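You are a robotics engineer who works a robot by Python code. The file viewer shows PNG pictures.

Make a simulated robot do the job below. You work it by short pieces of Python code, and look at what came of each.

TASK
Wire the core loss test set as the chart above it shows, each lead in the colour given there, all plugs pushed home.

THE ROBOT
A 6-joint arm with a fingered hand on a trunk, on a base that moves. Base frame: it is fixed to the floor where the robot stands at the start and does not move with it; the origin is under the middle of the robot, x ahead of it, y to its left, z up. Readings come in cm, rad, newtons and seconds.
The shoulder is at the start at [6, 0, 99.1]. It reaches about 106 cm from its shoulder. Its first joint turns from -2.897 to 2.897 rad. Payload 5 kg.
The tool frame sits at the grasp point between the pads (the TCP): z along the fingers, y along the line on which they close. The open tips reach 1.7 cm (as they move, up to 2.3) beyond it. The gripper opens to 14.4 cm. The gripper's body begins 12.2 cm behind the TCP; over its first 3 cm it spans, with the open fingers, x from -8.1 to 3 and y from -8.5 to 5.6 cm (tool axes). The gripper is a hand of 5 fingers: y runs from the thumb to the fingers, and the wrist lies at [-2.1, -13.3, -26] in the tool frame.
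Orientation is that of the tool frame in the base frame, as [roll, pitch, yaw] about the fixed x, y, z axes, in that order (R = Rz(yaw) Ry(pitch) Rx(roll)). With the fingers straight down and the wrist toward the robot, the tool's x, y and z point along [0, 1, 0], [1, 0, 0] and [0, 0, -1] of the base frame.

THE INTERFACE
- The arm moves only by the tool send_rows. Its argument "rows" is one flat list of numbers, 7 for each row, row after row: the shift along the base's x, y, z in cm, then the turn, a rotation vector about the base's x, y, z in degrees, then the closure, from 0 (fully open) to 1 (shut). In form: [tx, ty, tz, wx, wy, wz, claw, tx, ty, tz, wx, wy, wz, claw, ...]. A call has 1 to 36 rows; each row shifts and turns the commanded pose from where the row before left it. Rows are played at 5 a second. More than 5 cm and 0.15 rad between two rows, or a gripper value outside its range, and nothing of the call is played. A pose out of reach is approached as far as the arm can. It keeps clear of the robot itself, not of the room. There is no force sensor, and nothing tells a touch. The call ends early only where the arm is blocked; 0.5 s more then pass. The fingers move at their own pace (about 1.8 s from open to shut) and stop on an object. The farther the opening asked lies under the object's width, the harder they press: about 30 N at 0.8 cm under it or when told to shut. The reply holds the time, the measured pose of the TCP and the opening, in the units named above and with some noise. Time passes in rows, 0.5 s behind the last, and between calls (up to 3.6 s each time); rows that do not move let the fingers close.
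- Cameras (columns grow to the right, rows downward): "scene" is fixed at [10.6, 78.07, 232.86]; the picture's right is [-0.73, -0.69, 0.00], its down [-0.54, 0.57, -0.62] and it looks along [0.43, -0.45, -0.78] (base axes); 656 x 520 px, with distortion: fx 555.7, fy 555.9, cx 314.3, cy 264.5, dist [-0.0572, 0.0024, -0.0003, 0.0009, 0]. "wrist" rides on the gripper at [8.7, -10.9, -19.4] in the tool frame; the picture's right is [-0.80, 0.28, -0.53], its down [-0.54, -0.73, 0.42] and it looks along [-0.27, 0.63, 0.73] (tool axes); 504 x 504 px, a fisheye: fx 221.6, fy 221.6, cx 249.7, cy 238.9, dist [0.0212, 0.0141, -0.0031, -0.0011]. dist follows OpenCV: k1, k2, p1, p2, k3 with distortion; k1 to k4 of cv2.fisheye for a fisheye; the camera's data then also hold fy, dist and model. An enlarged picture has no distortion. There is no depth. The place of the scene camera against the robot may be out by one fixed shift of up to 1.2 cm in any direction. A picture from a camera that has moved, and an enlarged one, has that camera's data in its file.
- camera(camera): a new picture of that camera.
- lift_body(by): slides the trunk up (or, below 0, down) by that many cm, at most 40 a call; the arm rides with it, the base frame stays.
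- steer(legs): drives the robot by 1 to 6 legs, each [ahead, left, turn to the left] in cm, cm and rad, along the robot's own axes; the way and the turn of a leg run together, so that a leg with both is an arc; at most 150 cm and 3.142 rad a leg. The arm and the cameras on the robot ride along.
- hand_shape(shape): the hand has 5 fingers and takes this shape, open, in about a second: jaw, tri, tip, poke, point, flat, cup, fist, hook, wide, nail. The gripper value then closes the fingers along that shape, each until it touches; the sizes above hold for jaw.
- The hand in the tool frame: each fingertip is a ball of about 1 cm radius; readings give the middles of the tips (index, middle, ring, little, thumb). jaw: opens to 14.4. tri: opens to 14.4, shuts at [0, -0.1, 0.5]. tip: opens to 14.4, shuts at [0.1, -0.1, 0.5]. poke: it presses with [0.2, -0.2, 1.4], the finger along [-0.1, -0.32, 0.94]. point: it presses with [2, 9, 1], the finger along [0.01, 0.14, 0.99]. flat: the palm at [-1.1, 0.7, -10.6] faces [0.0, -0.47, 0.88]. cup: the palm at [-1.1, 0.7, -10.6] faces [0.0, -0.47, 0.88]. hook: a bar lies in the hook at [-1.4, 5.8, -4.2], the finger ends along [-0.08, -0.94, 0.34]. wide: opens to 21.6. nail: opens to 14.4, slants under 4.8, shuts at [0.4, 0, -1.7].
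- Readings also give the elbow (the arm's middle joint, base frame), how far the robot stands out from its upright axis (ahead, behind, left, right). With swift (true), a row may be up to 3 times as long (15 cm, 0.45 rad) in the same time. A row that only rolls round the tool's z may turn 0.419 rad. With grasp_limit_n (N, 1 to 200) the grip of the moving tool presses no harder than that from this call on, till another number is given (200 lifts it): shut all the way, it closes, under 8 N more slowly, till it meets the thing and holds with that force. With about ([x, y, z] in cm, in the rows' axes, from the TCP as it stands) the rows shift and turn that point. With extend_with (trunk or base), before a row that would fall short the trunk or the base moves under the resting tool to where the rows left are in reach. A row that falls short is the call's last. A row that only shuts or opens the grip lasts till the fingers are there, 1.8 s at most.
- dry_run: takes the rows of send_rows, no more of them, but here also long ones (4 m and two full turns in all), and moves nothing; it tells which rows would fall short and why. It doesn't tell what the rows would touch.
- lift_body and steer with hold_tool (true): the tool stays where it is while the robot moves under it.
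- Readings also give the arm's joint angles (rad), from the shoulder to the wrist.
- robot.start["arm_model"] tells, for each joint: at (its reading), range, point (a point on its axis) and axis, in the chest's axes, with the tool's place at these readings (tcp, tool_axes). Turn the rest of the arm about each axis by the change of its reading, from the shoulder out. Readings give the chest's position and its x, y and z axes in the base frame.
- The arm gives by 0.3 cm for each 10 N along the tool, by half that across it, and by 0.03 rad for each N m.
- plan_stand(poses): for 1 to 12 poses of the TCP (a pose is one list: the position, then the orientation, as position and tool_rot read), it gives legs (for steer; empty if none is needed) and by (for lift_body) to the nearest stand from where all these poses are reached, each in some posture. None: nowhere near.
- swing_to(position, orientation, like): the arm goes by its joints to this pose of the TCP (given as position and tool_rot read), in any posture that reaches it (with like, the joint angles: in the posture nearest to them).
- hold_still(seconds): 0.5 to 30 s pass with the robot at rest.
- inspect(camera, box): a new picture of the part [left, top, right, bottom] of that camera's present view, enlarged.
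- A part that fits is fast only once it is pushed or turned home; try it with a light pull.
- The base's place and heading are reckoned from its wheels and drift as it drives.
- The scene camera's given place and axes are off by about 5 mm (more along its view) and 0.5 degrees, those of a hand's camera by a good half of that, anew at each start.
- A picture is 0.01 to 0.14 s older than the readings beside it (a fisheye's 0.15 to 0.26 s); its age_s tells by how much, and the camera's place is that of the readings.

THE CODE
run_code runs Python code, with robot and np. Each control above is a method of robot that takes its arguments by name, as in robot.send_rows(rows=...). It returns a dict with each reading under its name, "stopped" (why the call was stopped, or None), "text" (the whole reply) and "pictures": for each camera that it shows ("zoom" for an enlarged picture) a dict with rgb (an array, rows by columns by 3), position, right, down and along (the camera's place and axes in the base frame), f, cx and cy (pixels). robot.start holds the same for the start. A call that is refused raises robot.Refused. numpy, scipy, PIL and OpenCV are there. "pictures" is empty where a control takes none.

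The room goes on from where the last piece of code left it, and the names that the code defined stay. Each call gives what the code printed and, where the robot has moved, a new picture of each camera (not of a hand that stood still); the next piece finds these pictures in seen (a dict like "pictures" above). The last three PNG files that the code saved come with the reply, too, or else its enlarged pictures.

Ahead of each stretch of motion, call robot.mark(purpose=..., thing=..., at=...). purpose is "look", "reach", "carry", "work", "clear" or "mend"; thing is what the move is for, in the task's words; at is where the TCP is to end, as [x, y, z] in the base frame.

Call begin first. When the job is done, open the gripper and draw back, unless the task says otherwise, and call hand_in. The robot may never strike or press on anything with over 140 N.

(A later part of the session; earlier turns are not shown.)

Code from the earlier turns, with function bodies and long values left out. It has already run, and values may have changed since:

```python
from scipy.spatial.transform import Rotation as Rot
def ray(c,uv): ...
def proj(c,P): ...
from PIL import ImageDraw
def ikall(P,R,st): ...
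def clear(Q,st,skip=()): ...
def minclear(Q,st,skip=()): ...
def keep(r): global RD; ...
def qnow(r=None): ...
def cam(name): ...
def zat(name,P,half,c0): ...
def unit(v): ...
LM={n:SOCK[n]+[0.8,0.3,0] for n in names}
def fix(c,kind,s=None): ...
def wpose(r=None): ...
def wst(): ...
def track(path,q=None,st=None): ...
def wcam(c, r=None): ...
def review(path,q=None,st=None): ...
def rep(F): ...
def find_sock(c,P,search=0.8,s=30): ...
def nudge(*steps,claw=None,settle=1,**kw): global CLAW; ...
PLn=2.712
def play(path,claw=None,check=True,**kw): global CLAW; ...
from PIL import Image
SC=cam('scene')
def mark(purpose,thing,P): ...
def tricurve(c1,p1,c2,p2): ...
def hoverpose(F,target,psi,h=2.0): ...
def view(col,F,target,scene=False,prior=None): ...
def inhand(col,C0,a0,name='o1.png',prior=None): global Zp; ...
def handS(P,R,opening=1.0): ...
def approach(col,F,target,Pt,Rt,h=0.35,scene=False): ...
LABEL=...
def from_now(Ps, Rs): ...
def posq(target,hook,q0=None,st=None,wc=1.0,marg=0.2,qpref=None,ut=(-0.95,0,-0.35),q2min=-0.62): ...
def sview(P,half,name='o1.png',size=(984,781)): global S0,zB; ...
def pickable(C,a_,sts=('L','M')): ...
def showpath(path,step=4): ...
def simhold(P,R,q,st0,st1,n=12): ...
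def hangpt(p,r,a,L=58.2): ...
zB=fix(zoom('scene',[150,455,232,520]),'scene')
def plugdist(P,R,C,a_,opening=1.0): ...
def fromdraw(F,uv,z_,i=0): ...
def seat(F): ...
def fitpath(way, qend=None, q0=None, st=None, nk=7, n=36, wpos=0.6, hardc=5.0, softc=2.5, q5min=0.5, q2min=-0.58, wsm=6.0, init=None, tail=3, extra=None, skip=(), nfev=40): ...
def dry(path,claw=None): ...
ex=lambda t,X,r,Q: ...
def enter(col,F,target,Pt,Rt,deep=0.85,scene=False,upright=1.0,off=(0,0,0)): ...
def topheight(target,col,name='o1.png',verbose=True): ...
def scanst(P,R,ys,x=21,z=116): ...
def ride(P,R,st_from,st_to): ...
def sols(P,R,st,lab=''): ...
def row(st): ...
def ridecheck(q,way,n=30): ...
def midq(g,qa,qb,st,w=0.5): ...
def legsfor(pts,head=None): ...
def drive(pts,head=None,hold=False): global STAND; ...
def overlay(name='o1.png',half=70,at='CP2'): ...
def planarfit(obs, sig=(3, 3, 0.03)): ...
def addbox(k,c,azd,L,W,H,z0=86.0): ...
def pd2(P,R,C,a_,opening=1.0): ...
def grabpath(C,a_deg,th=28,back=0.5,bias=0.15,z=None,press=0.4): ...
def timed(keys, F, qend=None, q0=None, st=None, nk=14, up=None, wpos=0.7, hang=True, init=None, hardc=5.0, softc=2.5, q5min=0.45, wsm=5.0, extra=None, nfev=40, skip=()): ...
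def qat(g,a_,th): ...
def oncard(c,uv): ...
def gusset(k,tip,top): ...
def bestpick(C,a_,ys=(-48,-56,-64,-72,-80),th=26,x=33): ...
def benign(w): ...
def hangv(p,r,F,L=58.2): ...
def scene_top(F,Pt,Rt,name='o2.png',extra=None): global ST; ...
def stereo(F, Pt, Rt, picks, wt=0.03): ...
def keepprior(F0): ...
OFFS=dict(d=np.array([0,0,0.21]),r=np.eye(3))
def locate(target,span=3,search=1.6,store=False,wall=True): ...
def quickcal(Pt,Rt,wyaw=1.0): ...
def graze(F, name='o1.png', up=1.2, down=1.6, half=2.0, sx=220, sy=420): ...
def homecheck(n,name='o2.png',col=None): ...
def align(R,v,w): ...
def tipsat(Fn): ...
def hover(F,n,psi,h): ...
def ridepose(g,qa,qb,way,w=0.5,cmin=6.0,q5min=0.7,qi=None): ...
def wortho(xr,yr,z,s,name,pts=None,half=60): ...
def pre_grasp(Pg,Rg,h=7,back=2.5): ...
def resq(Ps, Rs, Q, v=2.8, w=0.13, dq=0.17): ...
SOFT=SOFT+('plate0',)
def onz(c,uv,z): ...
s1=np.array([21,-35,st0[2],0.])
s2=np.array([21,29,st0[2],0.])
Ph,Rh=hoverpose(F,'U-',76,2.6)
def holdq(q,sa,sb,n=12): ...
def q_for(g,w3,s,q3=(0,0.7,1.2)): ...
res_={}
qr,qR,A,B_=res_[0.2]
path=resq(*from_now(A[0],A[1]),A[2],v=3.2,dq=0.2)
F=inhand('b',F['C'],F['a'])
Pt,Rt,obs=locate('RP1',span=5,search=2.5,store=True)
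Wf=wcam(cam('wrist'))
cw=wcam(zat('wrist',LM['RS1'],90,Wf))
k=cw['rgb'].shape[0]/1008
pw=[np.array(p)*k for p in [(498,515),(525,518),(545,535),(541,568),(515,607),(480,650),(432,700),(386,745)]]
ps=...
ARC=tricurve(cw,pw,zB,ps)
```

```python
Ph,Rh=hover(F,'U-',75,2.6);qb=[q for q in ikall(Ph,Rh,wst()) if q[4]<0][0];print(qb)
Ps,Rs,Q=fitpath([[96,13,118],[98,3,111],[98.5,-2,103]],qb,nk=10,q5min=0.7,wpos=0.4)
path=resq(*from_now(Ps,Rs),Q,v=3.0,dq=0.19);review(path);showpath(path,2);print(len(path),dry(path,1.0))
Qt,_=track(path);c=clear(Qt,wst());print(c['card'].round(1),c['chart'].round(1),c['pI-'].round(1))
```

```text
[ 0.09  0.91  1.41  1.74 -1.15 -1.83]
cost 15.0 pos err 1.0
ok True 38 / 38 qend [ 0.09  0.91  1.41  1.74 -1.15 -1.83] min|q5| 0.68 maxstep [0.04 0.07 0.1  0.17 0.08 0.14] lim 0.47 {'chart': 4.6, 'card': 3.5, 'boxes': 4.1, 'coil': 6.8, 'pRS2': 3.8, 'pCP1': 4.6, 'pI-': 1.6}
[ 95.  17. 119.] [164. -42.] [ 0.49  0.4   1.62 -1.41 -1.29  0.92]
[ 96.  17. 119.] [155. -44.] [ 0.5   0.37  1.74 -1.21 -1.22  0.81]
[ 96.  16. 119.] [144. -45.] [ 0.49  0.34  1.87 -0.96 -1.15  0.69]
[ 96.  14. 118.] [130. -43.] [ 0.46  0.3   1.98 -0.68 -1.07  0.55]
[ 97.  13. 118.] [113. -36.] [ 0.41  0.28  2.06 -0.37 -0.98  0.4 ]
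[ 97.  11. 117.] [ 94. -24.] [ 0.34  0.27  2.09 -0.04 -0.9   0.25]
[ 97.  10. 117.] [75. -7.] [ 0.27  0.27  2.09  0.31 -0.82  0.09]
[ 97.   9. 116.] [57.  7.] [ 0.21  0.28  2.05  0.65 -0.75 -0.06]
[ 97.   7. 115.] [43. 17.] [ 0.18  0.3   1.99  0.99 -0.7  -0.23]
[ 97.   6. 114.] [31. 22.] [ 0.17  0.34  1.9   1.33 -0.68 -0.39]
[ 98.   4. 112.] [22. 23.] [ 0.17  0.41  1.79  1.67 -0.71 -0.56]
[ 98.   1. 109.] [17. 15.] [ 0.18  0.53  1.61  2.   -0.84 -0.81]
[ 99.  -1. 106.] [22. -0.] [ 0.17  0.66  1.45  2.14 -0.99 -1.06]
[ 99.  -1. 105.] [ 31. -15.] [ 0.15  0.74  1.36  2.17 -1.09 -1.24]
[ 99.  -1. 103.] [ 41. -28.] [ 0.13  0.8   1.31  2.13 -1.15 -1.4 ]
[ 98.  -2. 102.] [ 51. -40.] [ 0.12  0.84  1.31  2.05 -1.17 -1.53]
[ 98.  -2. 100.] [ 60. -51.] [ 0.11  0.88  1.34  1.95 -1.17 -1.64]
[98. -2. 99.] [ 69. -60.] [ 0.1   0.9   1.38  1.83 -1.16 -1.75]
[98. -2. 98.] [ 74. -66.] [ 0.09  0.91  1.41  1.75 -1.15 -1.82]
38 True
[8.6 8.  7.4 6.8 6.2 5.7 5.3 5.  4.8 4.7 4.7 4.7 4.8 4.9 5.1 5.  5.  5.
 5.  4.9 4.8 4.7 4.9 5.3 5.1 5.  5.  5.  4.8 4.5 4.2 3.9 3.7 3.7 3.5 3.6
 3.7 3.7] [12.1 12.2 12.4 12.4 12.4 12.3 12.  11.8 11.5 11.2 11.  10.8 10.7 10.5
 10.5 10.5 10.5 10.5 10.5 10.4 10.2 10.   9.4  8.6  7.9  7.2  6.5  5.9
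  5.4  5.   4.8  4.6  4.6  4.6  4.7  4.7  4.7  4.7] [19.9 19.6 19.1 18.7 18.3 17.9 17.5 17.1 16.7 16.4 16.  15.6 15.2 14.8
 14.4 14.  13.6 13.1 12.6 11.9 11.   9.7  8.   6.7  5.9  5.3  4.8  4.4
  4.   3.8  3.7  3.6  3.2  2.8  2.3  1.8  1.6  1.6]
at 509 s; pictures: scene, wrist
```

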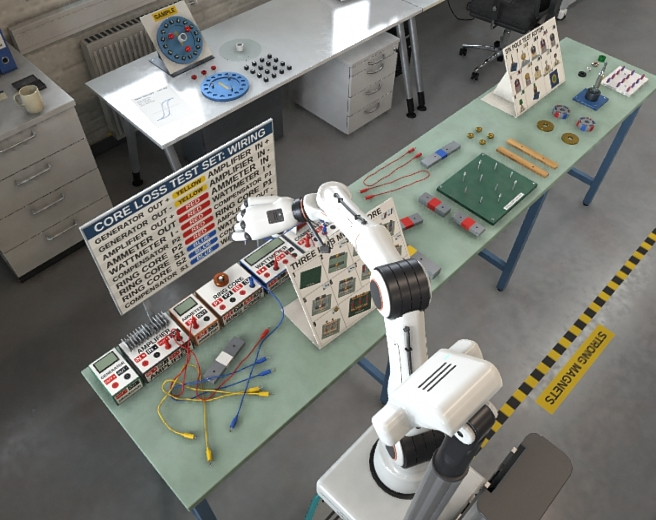

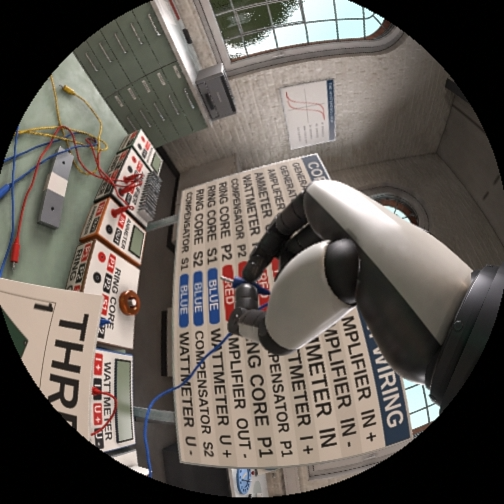

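```python
def rotcost(w): return lambda t,X,r,Q: w*np.diff(r,axis=0).ravel()
def totrot(Rs): R_=Rot.from_matrix(np.array(Rs));return (R_[1:]*R_[:-1].inv()).magnitude().sum()
best=[]
for way in ([[97,16,119],[98.5,4,112],[98.5,-2,103]],[[98,18,121],[99,6,116],[98.5,-2,104]],[[97,15,116],[98.5,3,109],[98.3,-2,102]]):
    Ps,Rs,Q=fitpath(way,qb,nk=10,q5min=0.6,wpos=0.3,hardc=4.2,extra=rotcost(14));path=resq(*from_now(Ps,Rs),Q,v=3.0,dq=0.19)
    print(len(path),'rot %.2f'%totrot(Rs),minclear(Q,wst(),SOFT));best.append((Ps,Rs,Q,path))
    showpath(path,4)
```

```text
cost 37.2 pos err 2.7
25 rot 1.87 ('card', 3.3)
[ 96.  17. 119.] [164. -42.] [ 0.48  0.39  1.62 -1.42 -1.27  0.89]
[ 98.  15. 118.] [145. -54.] [ 0.4   0.28  1.89 -0.97 -0.82  0.26]
[ 99.  10. 116.] [127. -58.] [ 0.31  0.28  1.98 -0.28 -0.62 -0.42]
[ 99.   6. 114.] [112. -58.] [ 0.22  0.35  1.94  0.43 -0.58 -1.02]
[ 99.   3. 111.] [ 97. -57.] [ 0.17  0.47  1.78  1.14 -0.65 -1.6 ]
[ 98.   0. 104.] [ 79. -62.] [ 0.09  0.75  1.49  1.77 -1.01 -1.95]
[98. -2. 98.] [ 75. -67.] [ 0.09  0.91  1.41  1.74 -1.15 -1.83]
cost 35.9 pos err 2.7
25 rot 1.88 ('card', 3.2)
[ 96.  18. 119.] [164. -42.] [ 0.48  0.39  1.62 -1.42 -1.27  0.89]
[ 99.  17. 121.] [147. -56.] [ 0.35  0.25  1.88 -0.97 -0.79  0.27]
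[ 99.  12. 119.] [129. -60.] [ 0.28  0.25  1.96 -0.28 -0.6  -0.42]
[ 99.   6. 116.] [113. -61.] [ 0.23  0.33  1.92  0.43 -0.59 -1.03]
[ 99.   2. 112.] [ 97. -60.] [ 0.16  0.47  1.77  1.13 -0.71 -1.57]
[ 98.   0. 104.] [ 79. -64.] [ 0.08  0.76  1.5   1.72 -1.06 -1.88]
[98. -2. 98.] [ 75. -67.] [ 0.09  0.91  1.41  1.74 -1.15 -1.83]
cost 37.3 pos err 2.2
25 rot 1.83 ('card', 3.4)
[ 95.  17. 119.] [164. -42.] [ 0.48  0.39  1.62 -1.42 -1.27  0.89]
[ 97.  15. 116.] [146. -53.] [ 0.4   0.29  1.92 -0.97 -0.83  0.23]
[ 98.  12. 114.] [129. -57.] [ 0.28  0.3   1.99 -0.28 -0.62 -0.44]
[ 99.   8. 113.] [114. -59.] [ 0.2   0.35  1.94  0.42 -0.57 -1.05]
[ 99.   4. 111.] [ 99. -58.] [ 0.15  0.47  1.79  1.12 -0.64 -1.62]
[ 98.   1. 104.] [ 80. -63.] [ 0.08  0.75  1.5   1.74 -1.03 -1.94]
[98. -2. 98.] [ 75. -67.] [ 0.09  0.91  1.41  1.74 -1.15 -1.83]
at 509 s; pictures: none, as the robot has not moved
```

```python
Ps,Rs,Q,path=best[0];review(path);assert dry(path,1.0)
mark('carry','blue plug to '+LABEL['U-'],Ph);play(path+[path[-1]]*2,1.0)
F,Pt,Rt=view('b',F,'U-',True);sview([97,-2,95],60,'o3.png')
```

```text
ok True 25 / 25 qend [ 0.09  0.91  1.41  1.74 -1.15 -1.83] min|q5| 0.58 maxstep [0.03 0.1  0.09 0.18 0.13 0.18] lim 0.59 {'chart': 4.2, 'card': 3.3, 'boxes': 4.1, 'coil': 6.8, 'pRS2': 3.8, 'pCP1': 4.8, 'pI-': 1.6}
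t 515.1 stop None pos [98.25, 1.38, 97.52] rot [3.066, 1.167, 1.292] w 0.13 tips [0.45, 0.93, -1.51] [0.42, -1.61, -1.68] q [ 0.09  0.91  1.42  1.74 -1.15 -1.83] st [ 20.82  29.69 116.22   0.04]
  err [ 0.09 -0.    0.05] [-2.  3. -0.] rows 27
C [ 0.3  -0.25 -0.86] a [ 0.92 -0.02  0.38] theta 22.3 tip [ 2.84 -0.32  0.18] rms 0.19 {'side': 19, 'rel': 12, 'pin': 16, 'tip': 0, 'front': 18, 'frontp': 11, 'rear': 1, 'rearin': 19} [ 5.04  8.37  3.47 -0.14]
too few sockets ['I+']
by readings
tip-socket [0.13 0.06 2.69] tilt 0.9
  along view -0.04 across 0.14 axis [ 0.01  0.01 -1.  ]
at 515 s; pictures: scene, wrist, o1.png, o2.png, o3.png
```

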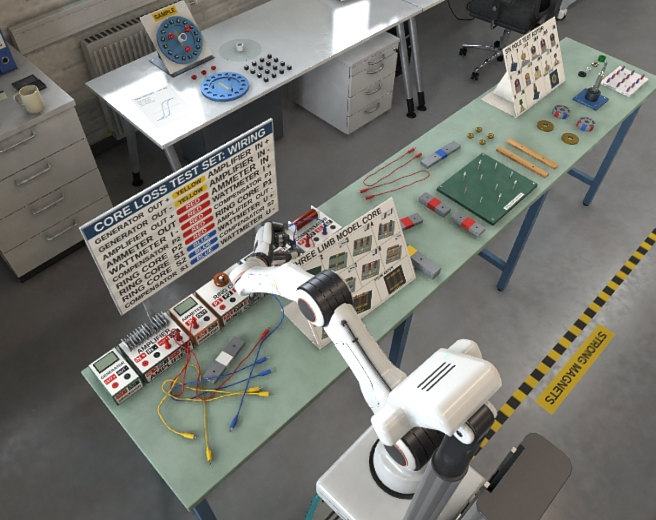

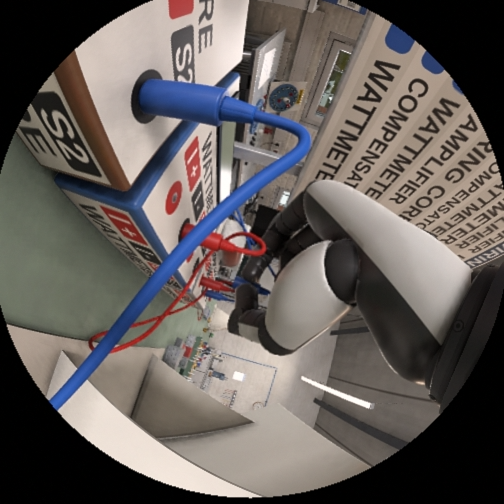

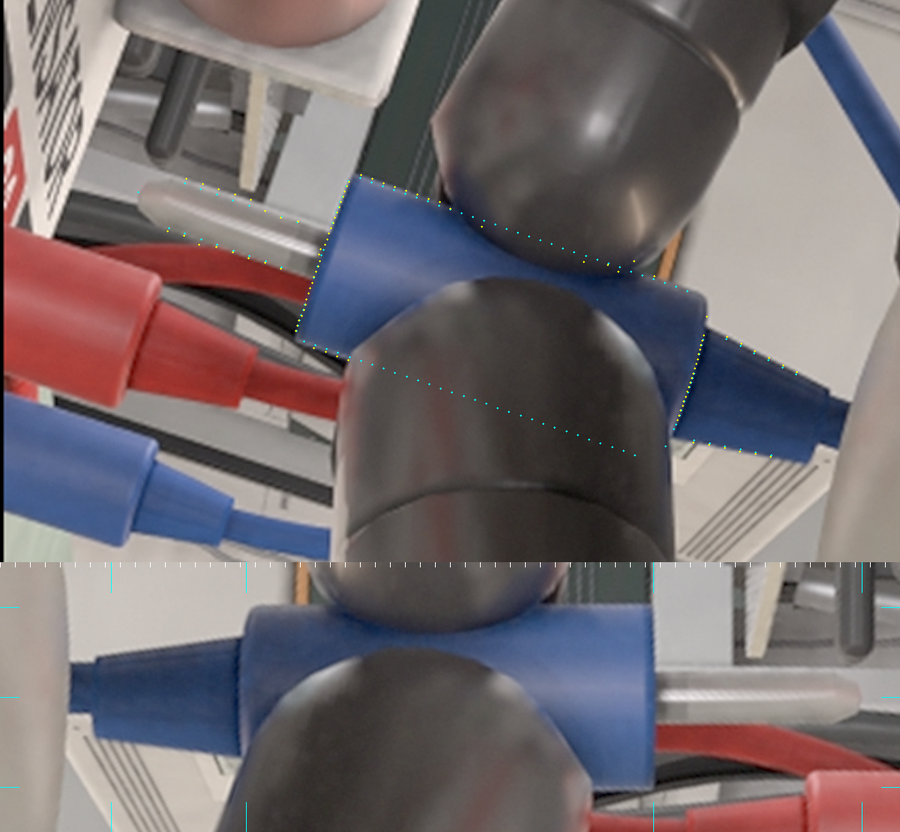

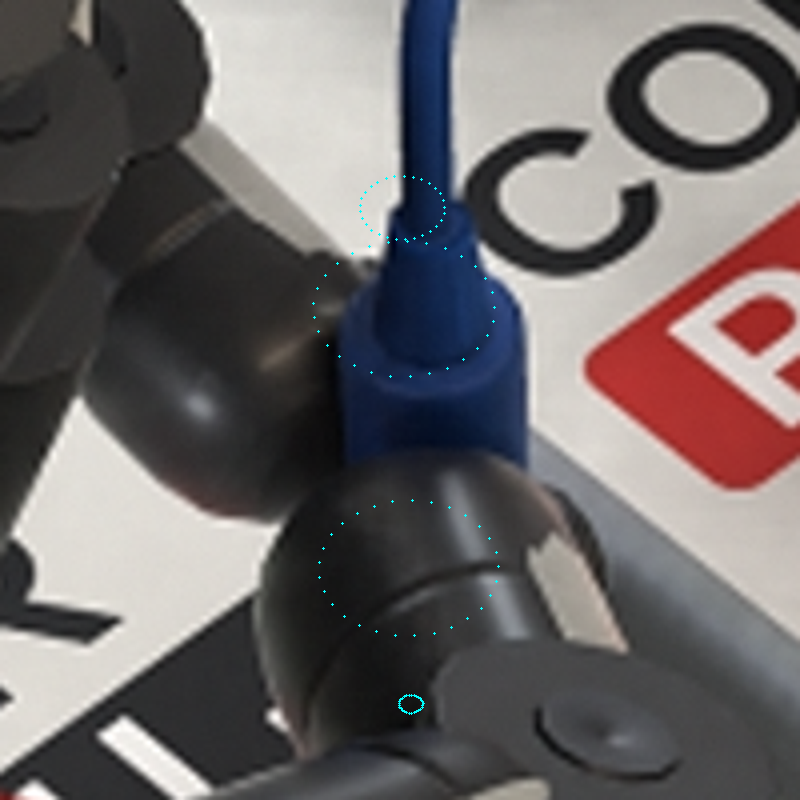

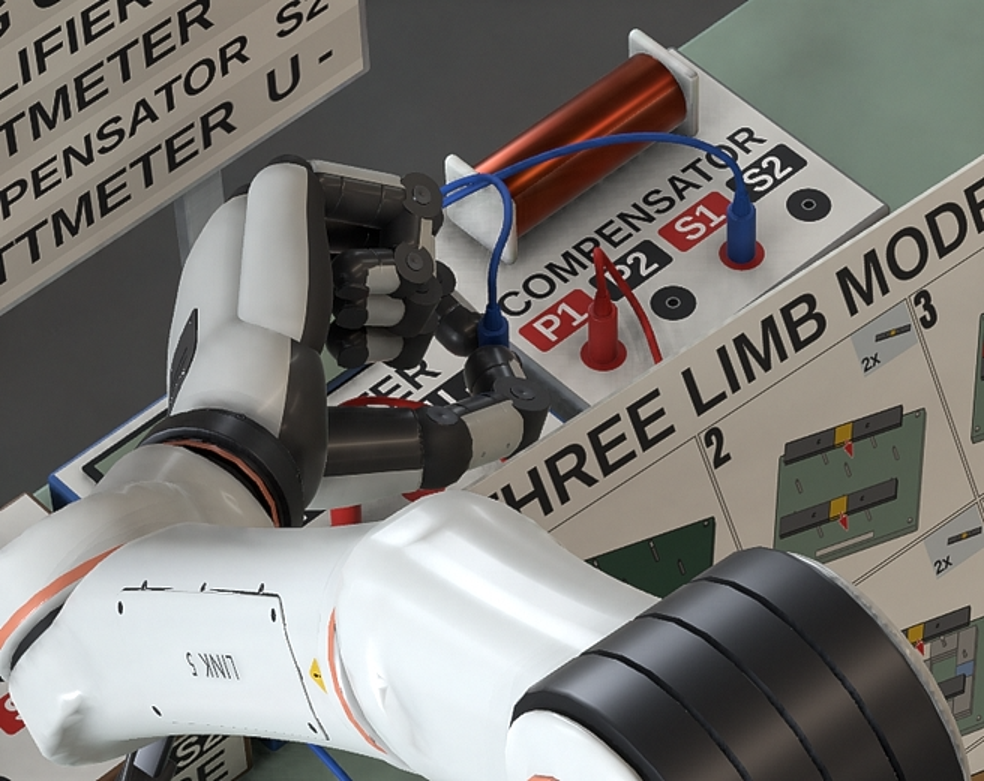

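```python
overlay('o1.png',half=30,at='U-');print(wcam(cam('wrist'))['position'])
graze(F,'o2.png',up=0.5,down=3.4,half=3,sx=150,sy=220)
```

```text
[92.62 19.77 96.75]
picture right = world [-0.98 -0.21 -0.01]
at 515 s; pictures: o1.png, o2.png
```

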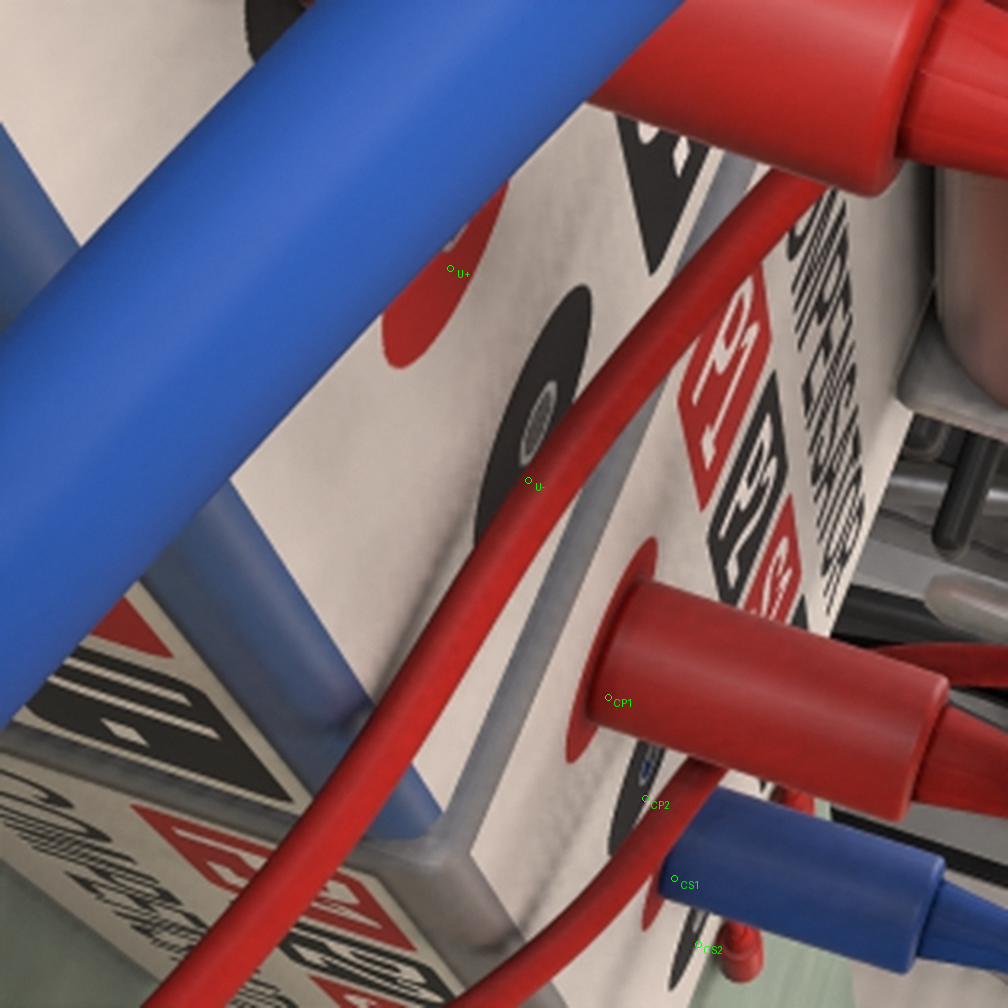

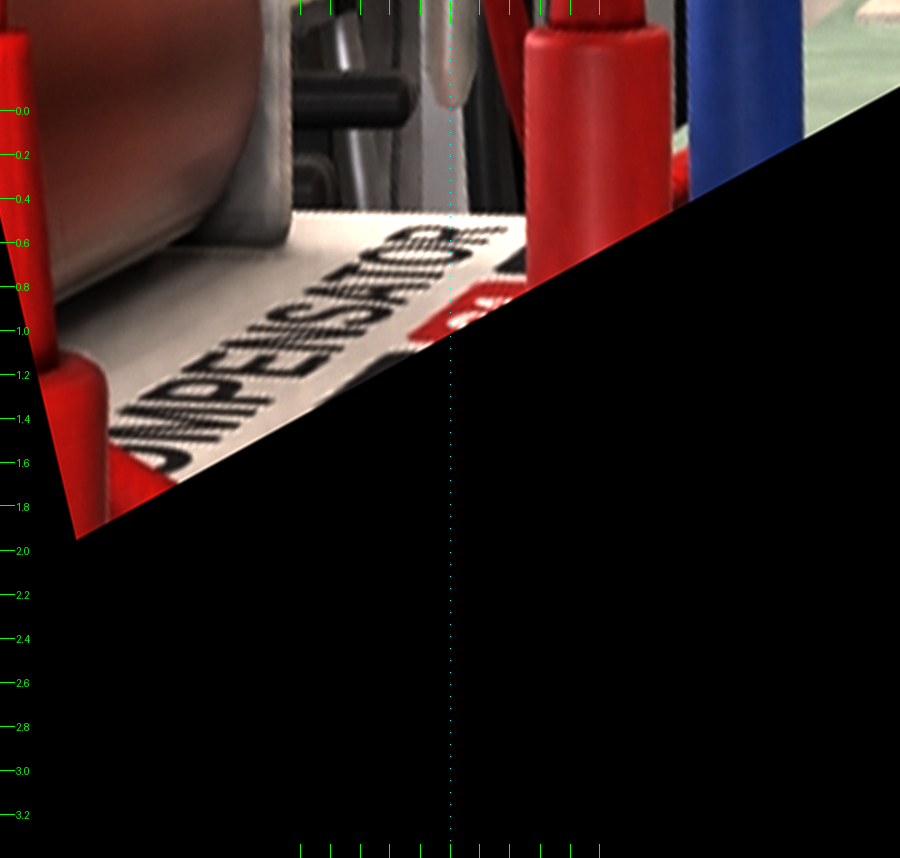

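```python
Wf=wcam(cam('wrist'));cw=wcam(zat('wrist',LM['U-'],30,Wf));k=504/1008
ci=wcam(zat('wrist',LM['I+'],42,Wf));fi=find_sock(ci,LM['I+'],1.5);print(fi)
ob=[(LM['U-'],*ray(cw,np.array([540,422])*k-.25)),(LM['CP2'],*ray(cw,np.array([650,766])*k-.25)),(LM['I+'],ci['position'],unit(fi['X']-ci['position']))]
for X,o_,d in ob:
    print('meets the panel at',(o_+d*(X[2]-o_[2])/d[2]-X).round(2))
print(OFFS)
```

```text
{'X': array([97.86,  9.93, 92.04]), 'rad': np.float64(0.9413066066737339), 'score': 0.8411706686019897, 'n': 72, 'res': np.float64(0.13127940191854123), 'el': np.float64(0.3861562522613822), 'pxs': np.float64(97.46218292207628)}
meets the panel at [0.31 0.36 0.  ]
meets the panel at [0.23 0.42 0.  ]
meets the panel at [0.24 0.25 0.  ]
{'d': array([0., 0., 0.]), 'r': array([[ 1.,  0.,  0.],
       [ 0.,  1., -0.],
       [-0.,  0.,  1.]])}
at 515 s; pictures: 1431_zoom.png, 1432_zoom.png
```

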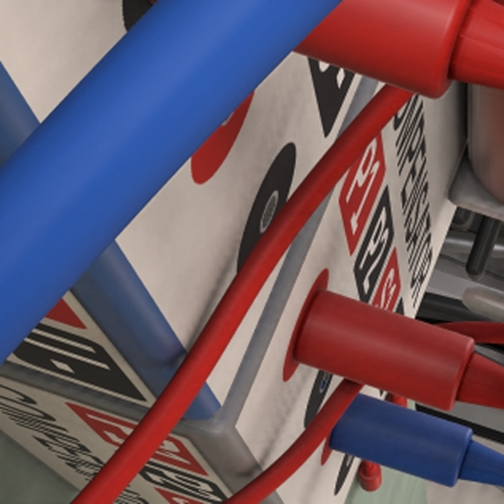

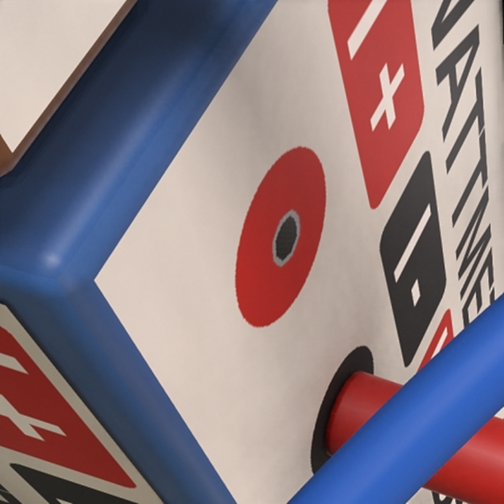

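```python
P,R=wpose();quickcal(P-np.array([0.27,0.30,0.0]),R)
Wf=wcam(cam('wrist'));cw=wcam(zat('wrist',LM['U-'],30,Wf));Image.fromarray(cw['rgb']).resize((1008,1008),Image.LANCZOS).save('o1.png')
cw0=wcam(zat('wrist',LM['U-']+[0.27,0.30,0],30,Wf))
print(proj(cw0,LM['U-'])*2)
pw=[np.array(p)*k for p in [(795,185),(700,292),(600,415),(530,505),(470,595),(420,675),(370,760),(300,855),(175,1005)]]
ps=[np.array(p)*656/984 for p in [(333,350),(326,300),(325,262),(345,246),(385,241),(440,248),(500,270),(540,298),(572,326),(600,356)]]
ARC=tricurve(cw0,pw,zB,ps);print(ARC.round(2));print(LM['U-'],LM['U+'],LM['I-'])
```

```text
stand 11 [ 0.04 -4.79 -0.1   0.    0.   -0.05] [ 21.21  28.79 116.13  -0.01]
[518.5  545.46]
[[102.52  -9.03  91.61   0.01]
 [101.37  -9.29  91.13   0.  ]
 [100.07  -9.42  90.71   0.01]
 [ 99.13  -9.42  90.45   0.01]
 [ 98.21  -9.3   90.31   0.01]
 [ 97.66  -9.15  90.36   0.27]
 [ 97.16  -8.95  90.5    0.63]
 [ 96.6   -8.71  90.58   1.06]
 [ 95.74  -8.28  90.7    1.74]]
[97.2  -2.32 92.04] [97.34  1.68 92.04] [97.48  5.68 92.04]
at 515 s; pictures: o1.png
```

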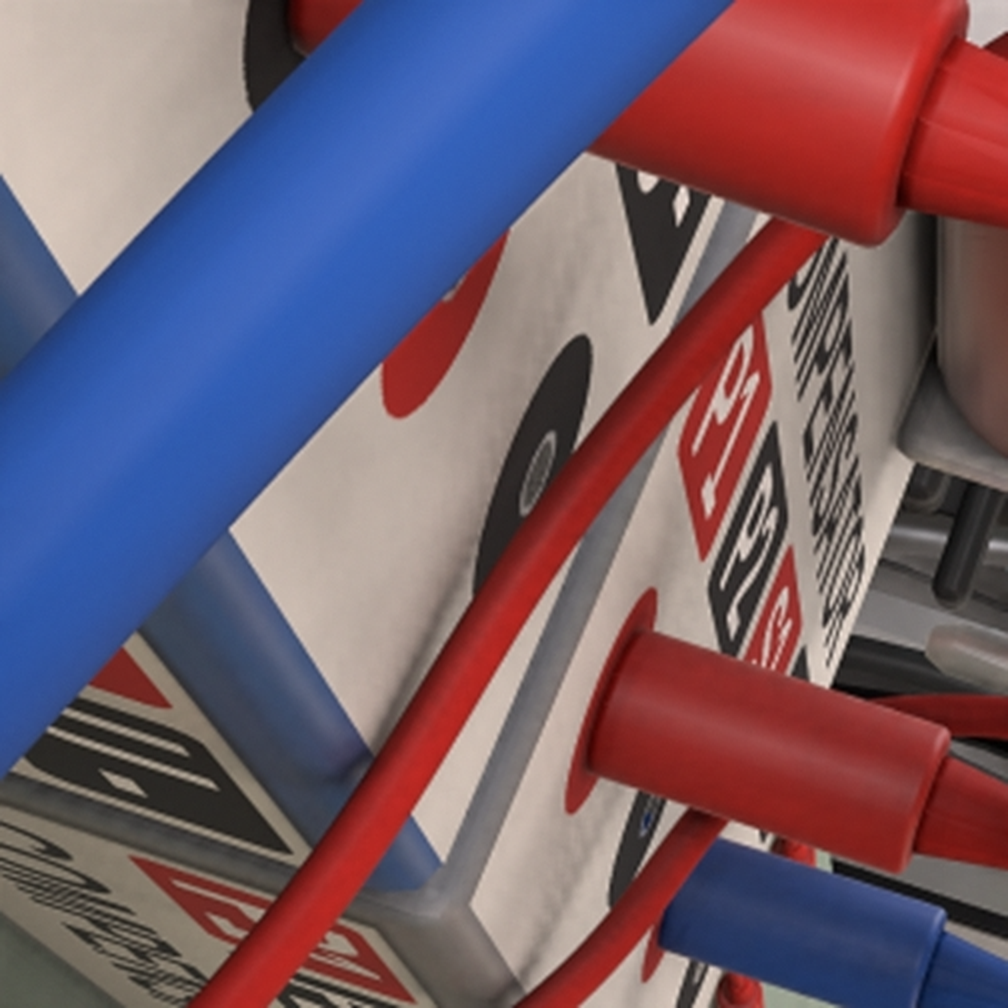

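```python
S0=fix(cam('scene'),'scene');zB0=fix(zat('scene',np.array([95,2,93.]),42,S0),'scene');Image.fromarray(zB0['rgb']).resize((984,781),Image.BICUBIC).save('o1.png')
pw=[np.array(p)*k for p in [(795,235),(700,345),(600,465),(530,555),(470,645),(420,725),(370,810),(300,905)]]
ARC=tricurve(cw,pw,zB0,ps);print(ARC.round(2));print(proj(cw,LM['U-'])*2)
```

```text
[[98.86 -0.91 93.24  0.  ]
 [98.12 -1.41 92.85  0.01]
 [97.26 -1.7  92.5   0.01]
 [96.6  -1.81 92.29  0.01]
 [95.98 -1.83 92.17  0.01]
 [95.41 -1.83 92.07  0.01]
 [94.84 -1.77 92.01  0.  ]
 [94.24 -1.69 91.89  0.06]]
[537.49 479.12]
at 515 s; pictures: o1.png
```

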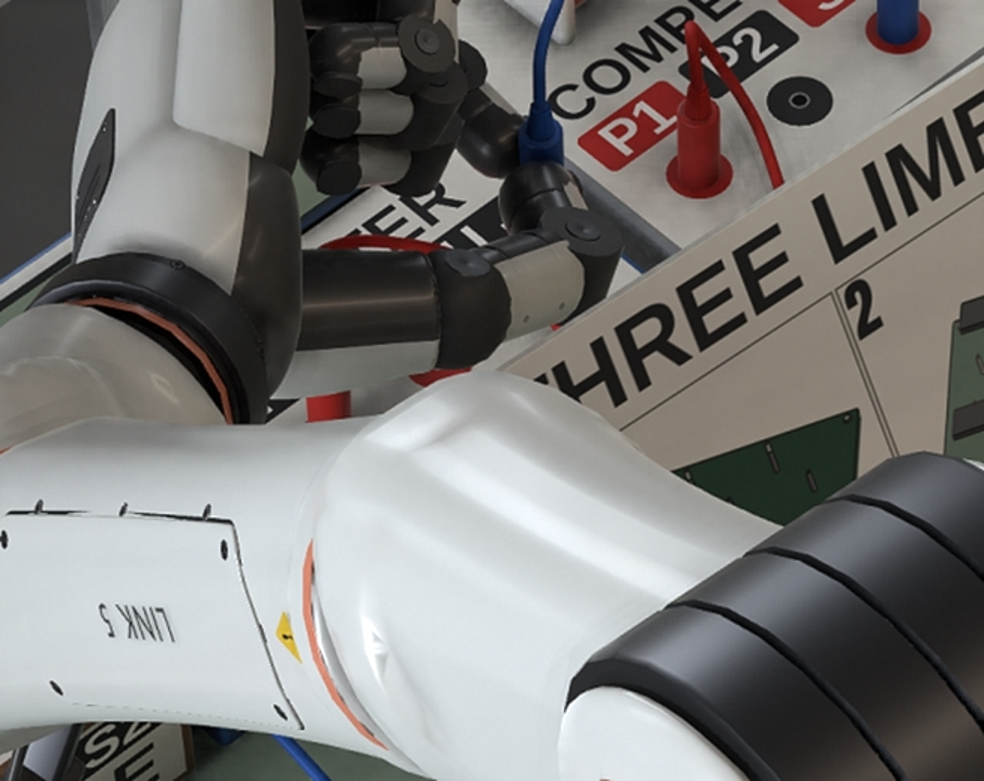

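```python
Pt,Rt=wpose();F,Pt,Rt=approach('b',F,'U-',Pt,Rt,h=0.4,scene=True)
graze(F,'o3.png',up=0.5,down=1.3,sy=500)
```

```text
tip-socket [-0.13 -0.24  2.69] tilt 0.8
t 516.4 stop None pos [98.13, 1.8, 95.19] rot [3.08, 1.173, 1.306] w 0.13 tips [0.45, 0.93, -1.51] [0.42, -1.61, -1.68] q [ 0.09  0.96  1.4   1.73 -1.17 -1.8 ] st [ 20.83  29.69 116.22   0.04]
  err [-0.26  0.15 -0.05] [ 7. -2.  1.] rows 6
C [ 0.3  -0.25 -0.86] a [ 0.93 -0.02  0.38] theta 22.2 tip [ 2.84 -0.32  0.18] rms 0.29 {'side': 20, 'rel': 8, 'pin': 14, 'tip': 0, 'front': 18, 'frontp': 11, 'rear': 0, 'rearin': 18} [ 4.61  2.89  2.02 -0.1 ]
too few sockets ['U-', 'I+']
by readings
tip-socket [-0.25  0.17  0.35] tilt 0.5
  along view -0.22 across -0.21 axis [ 0.    0.01 -1.  ]
picture right = world [-0.98 -0.21 -0.  ]
at 516 s; pictures: scene, wrist, o1.png, o2.png, o3.png
```

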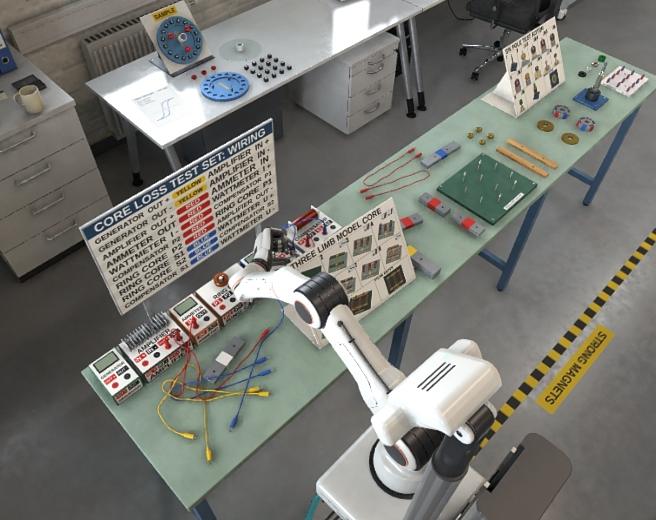

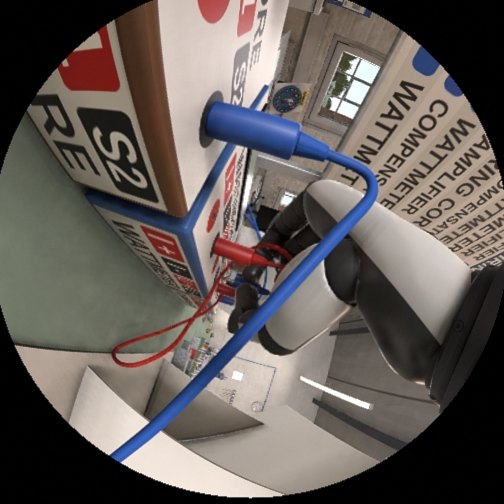

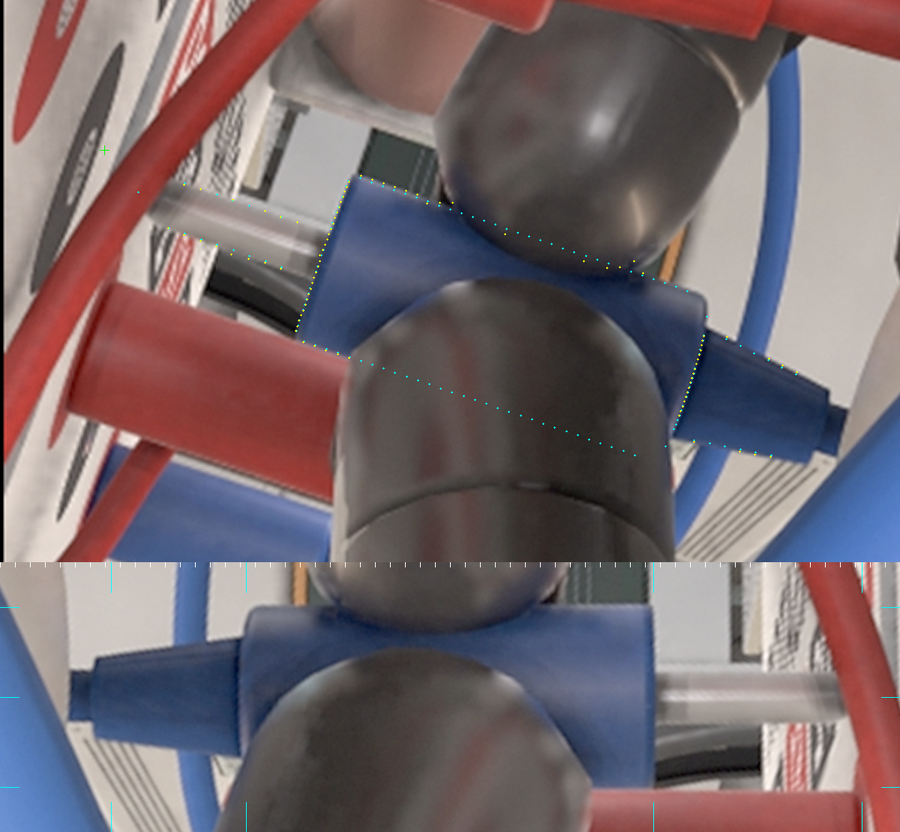

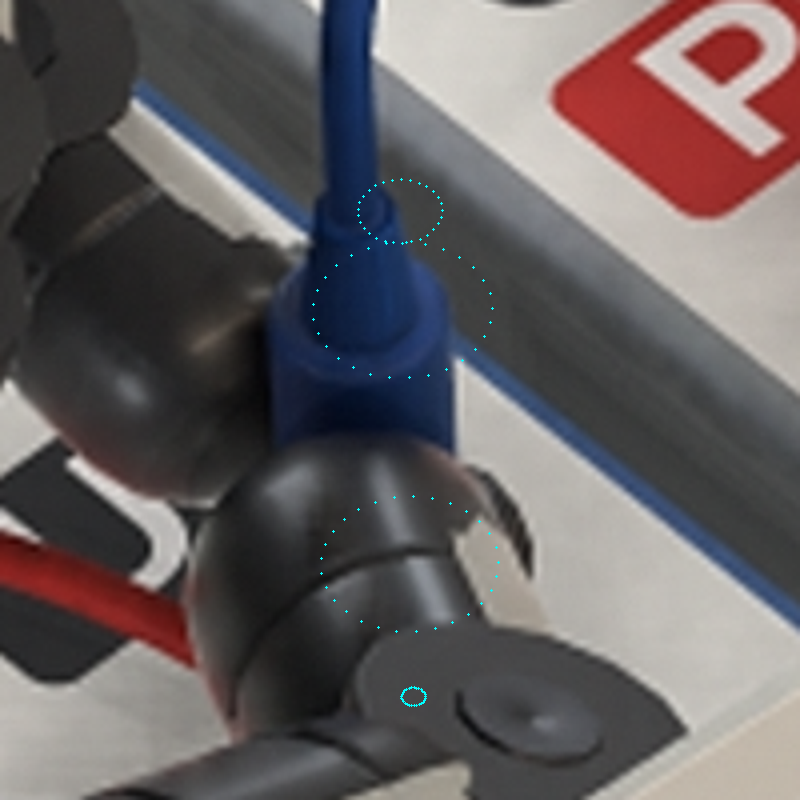

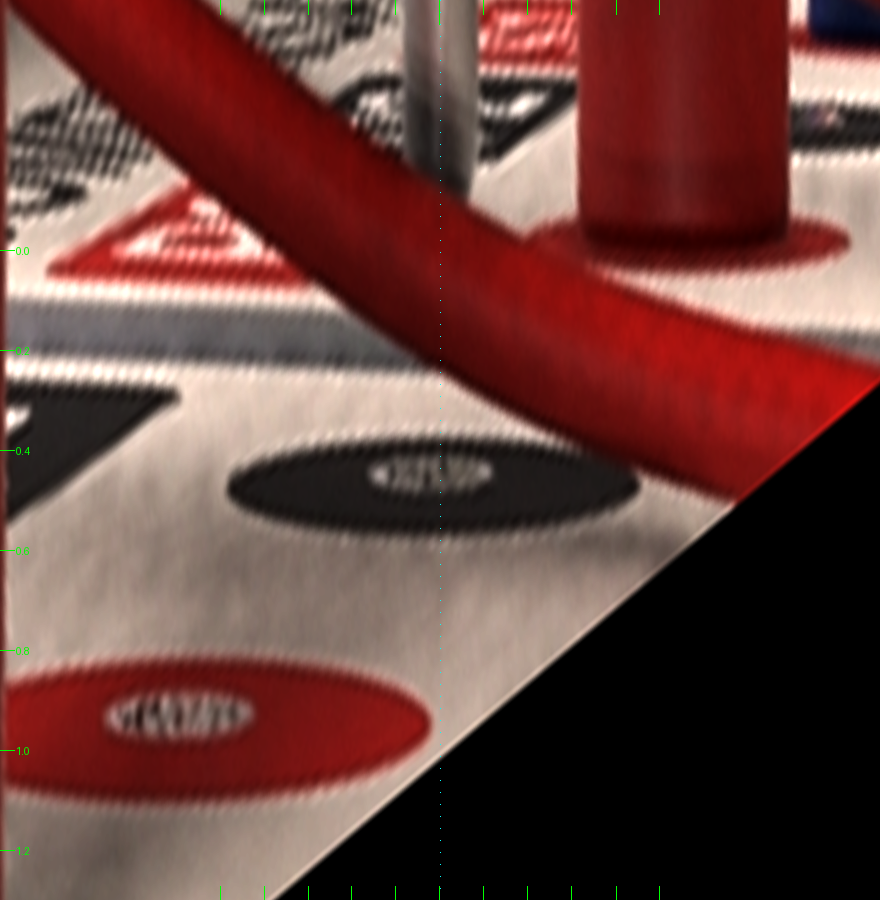

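```python
def scene_rel(n,F,Pt,Rt,refs,half=42,name='o1.png'):
    # the scene picture, corrected by visible sockets near by; the outline is where the plug would be if it stood right over the socket
    C=Pt+Rt@F['C'];h=C[2]-LM[n][2];Sf=fix(zat('scene',(LM[n]+[0,0,h]+np.mean([LM[r_] for r_ in refs],0))/2,half,SC),'scene');d=[]
    for r_ in refs:
        f=find_sock(Sf,LM[r_],0.8)
        if f and f['score']>0.4 and f['res']<0.6: d.append(proj(Sf,f['X'])-proj(Sf,LM[r_]));print(r_,d[-1].round(2),f['n'],round(f['res'],2))
    d=np.mean(d,0) if d else np.zeros(2);X0=LM[n]+[0,0,h];px=np.linalg.norm(proj(Sf,X0+Sf['right'])-proj(Sf,X0));m=int(2.7*px);u0,v0=(proj(Sf,X0+[0,0,.3])+d-m).astype(int);k=400/m
    I=Image.fromarray(Sf['rgb']).crop((u0,v0,u0+2*m,v0+2*m)).resize((800,800),Image.BICUBIC);I=I.point(lambda v:int(255*(v/255)**0.7));D=ImageDraw.Draw(I)
    for t,r in((-PLn/2,.6),(PLn/2-.1,.6),(PLn/2+.9,.28)):
        for ph in np.linspace(0,6.28,30):
            u,v=(proj(Sf,X0+[r*np.cos(ph),r*np.sin(ph),t])+d-[u0,v0]+.5)*k;D.ellipse([u-1,v-1,u+1,v+1],fill='cyan')
    I.save(name);print('px/cm %.0f'%(px*k),'right',np.round(Sf['right'],2))
scene_rel('U-',F,Pt,Rt,['CP2'])
keep(robot.camera(camera='wrist')) if False else None
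print(wpose()[0],RD['position'])
```

```text
CP2 [0.44 0.36] 72 0.05
px/cm 149 right [-0.72 -0.69  0.  ]
[96.95 -3.12 95.09] [98.13, 1.8, 95.19]
at 516 s; pictures: o1.png
```

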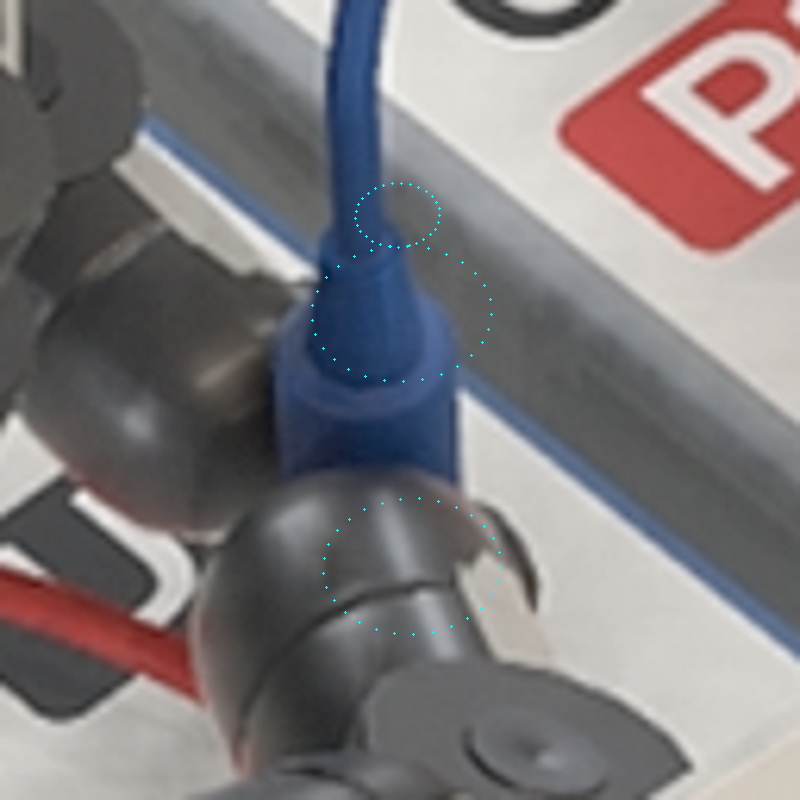

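```python
nudge([0.07,-0.25,-0.08],[0.06,-0.22,-0.1],claw=1.0,settle=2)
Pt,Rt=wpose();scene_rel('U-',F,Pt,Rt,['CP2']);graze(F,'o2.png',up=0.5,down=1.0,sy=500)
```

```text
t 517.3 stop None pos [98.36, 1.29, 94.88] rot [3.08, 1.173, 1.306] w 0.13 tips [0.45, 0.93, -1.51] [0.42, -1.61, -1.68] q [ 0.09  0.97  1.39  1.72 -1.16 -1.8 ] st [ 20.82  29.69 116.22   0.04]
CP2 [0.38 0.05] 72 0.05
px/cm 149 right [-0.72 -0.69  0.  ]
picture right = world [-0.98 -0.21 -0.  ]
at 517 s; pictures: scene, wrist, o1.png, o2.png
```

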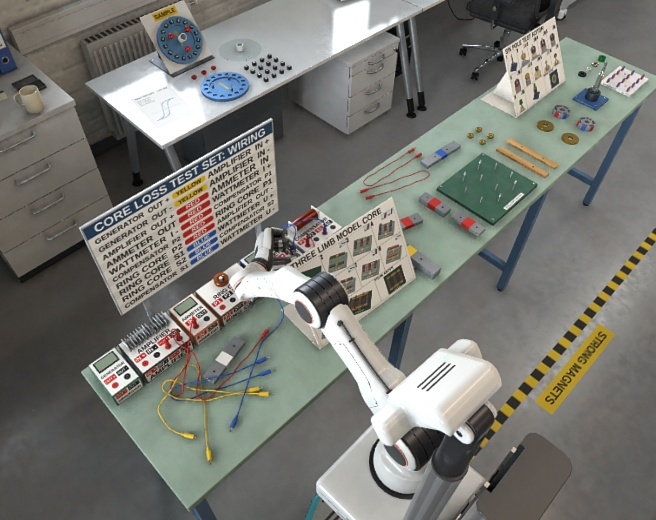

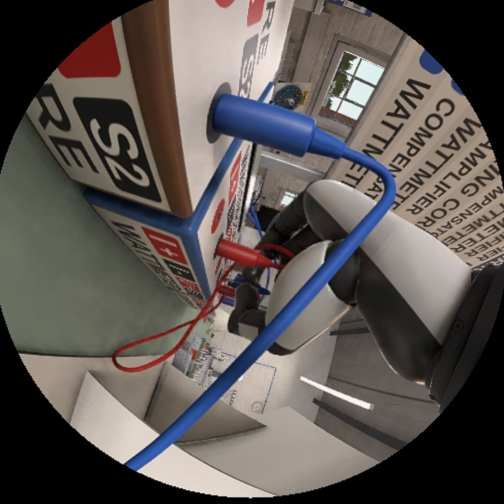

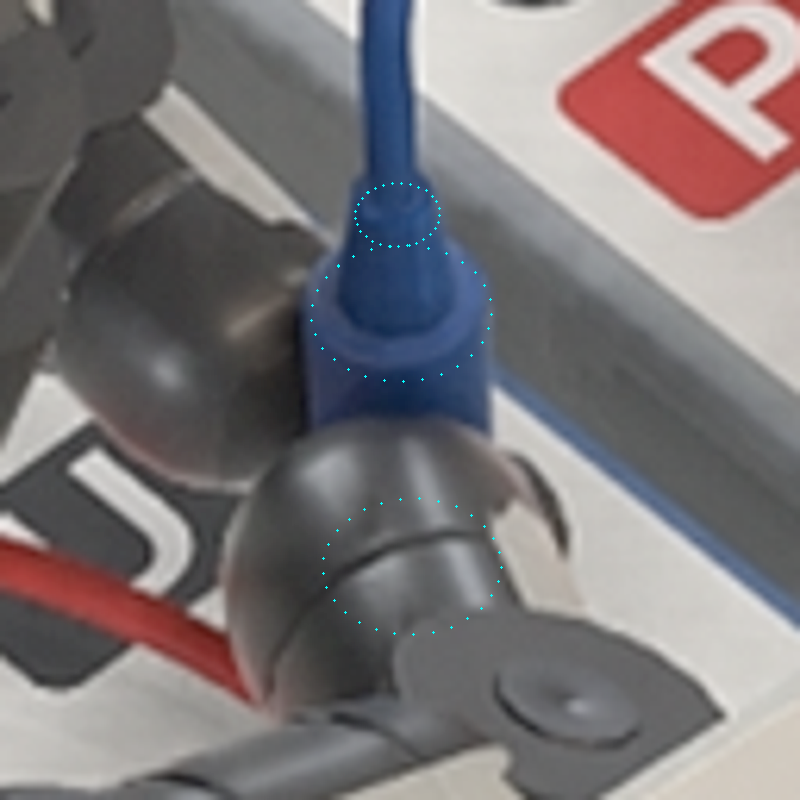

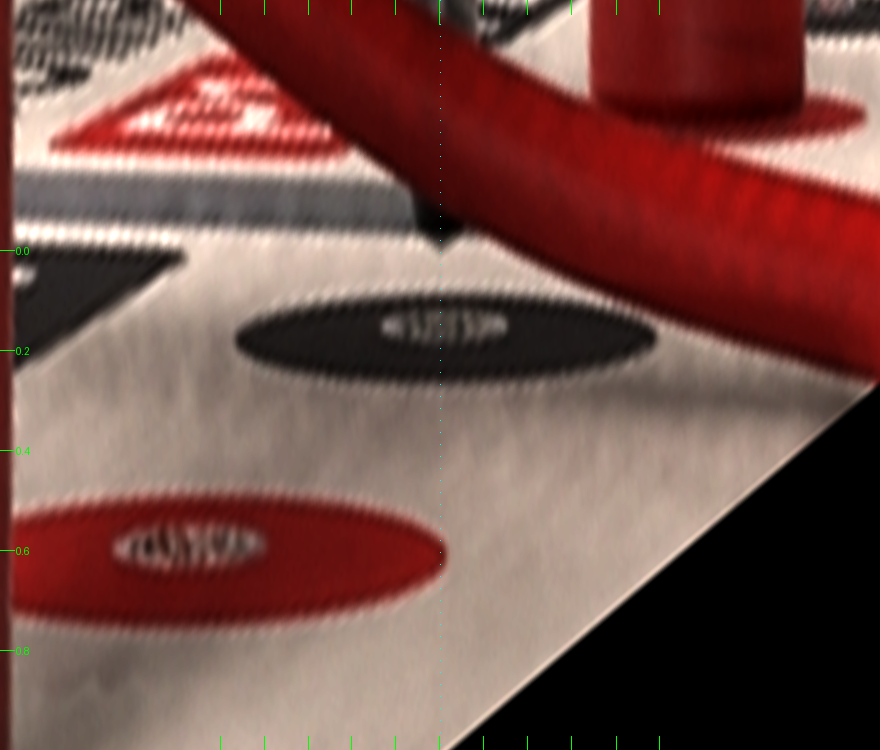

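```python
P,R=wpose();mark('work','blue plug into '+LABEL['U-'],P-[0,0,1.7])
nudge([-0.01,-0.03,-0.15],[0,0,-0.2],[0,0,-0.3],[0,0,-0.3],claw=1.0)
graze(F,'o1.png',up=2.2,down=0.3,sy=300);Pt,Rt=wpose();scene_rel('U-',F,Pt,Rt,['CP2'],name='o2.png')
```

```text
t 518.8 stop None pos [98.48, 1.31, 94.09] rot [3.073, 1.174, 1.298] w 0.07 tips [0.47, 0.84, -1.52] [0.36, -1.68, -1.72] q [ 0.09  0.98  1.38  1.72 -1.16 -1.79] st [ 20.81  29.69 116.22   0.04]
picture right = world [-0.98 -0.21 -0.01]
CP2 [0.22 0.12] 72 0.05
px/cm 150 right [-0.72 -0.69  0.  ]
at 519 s; pictures: scene, wrist, o1.png, o2.png
```

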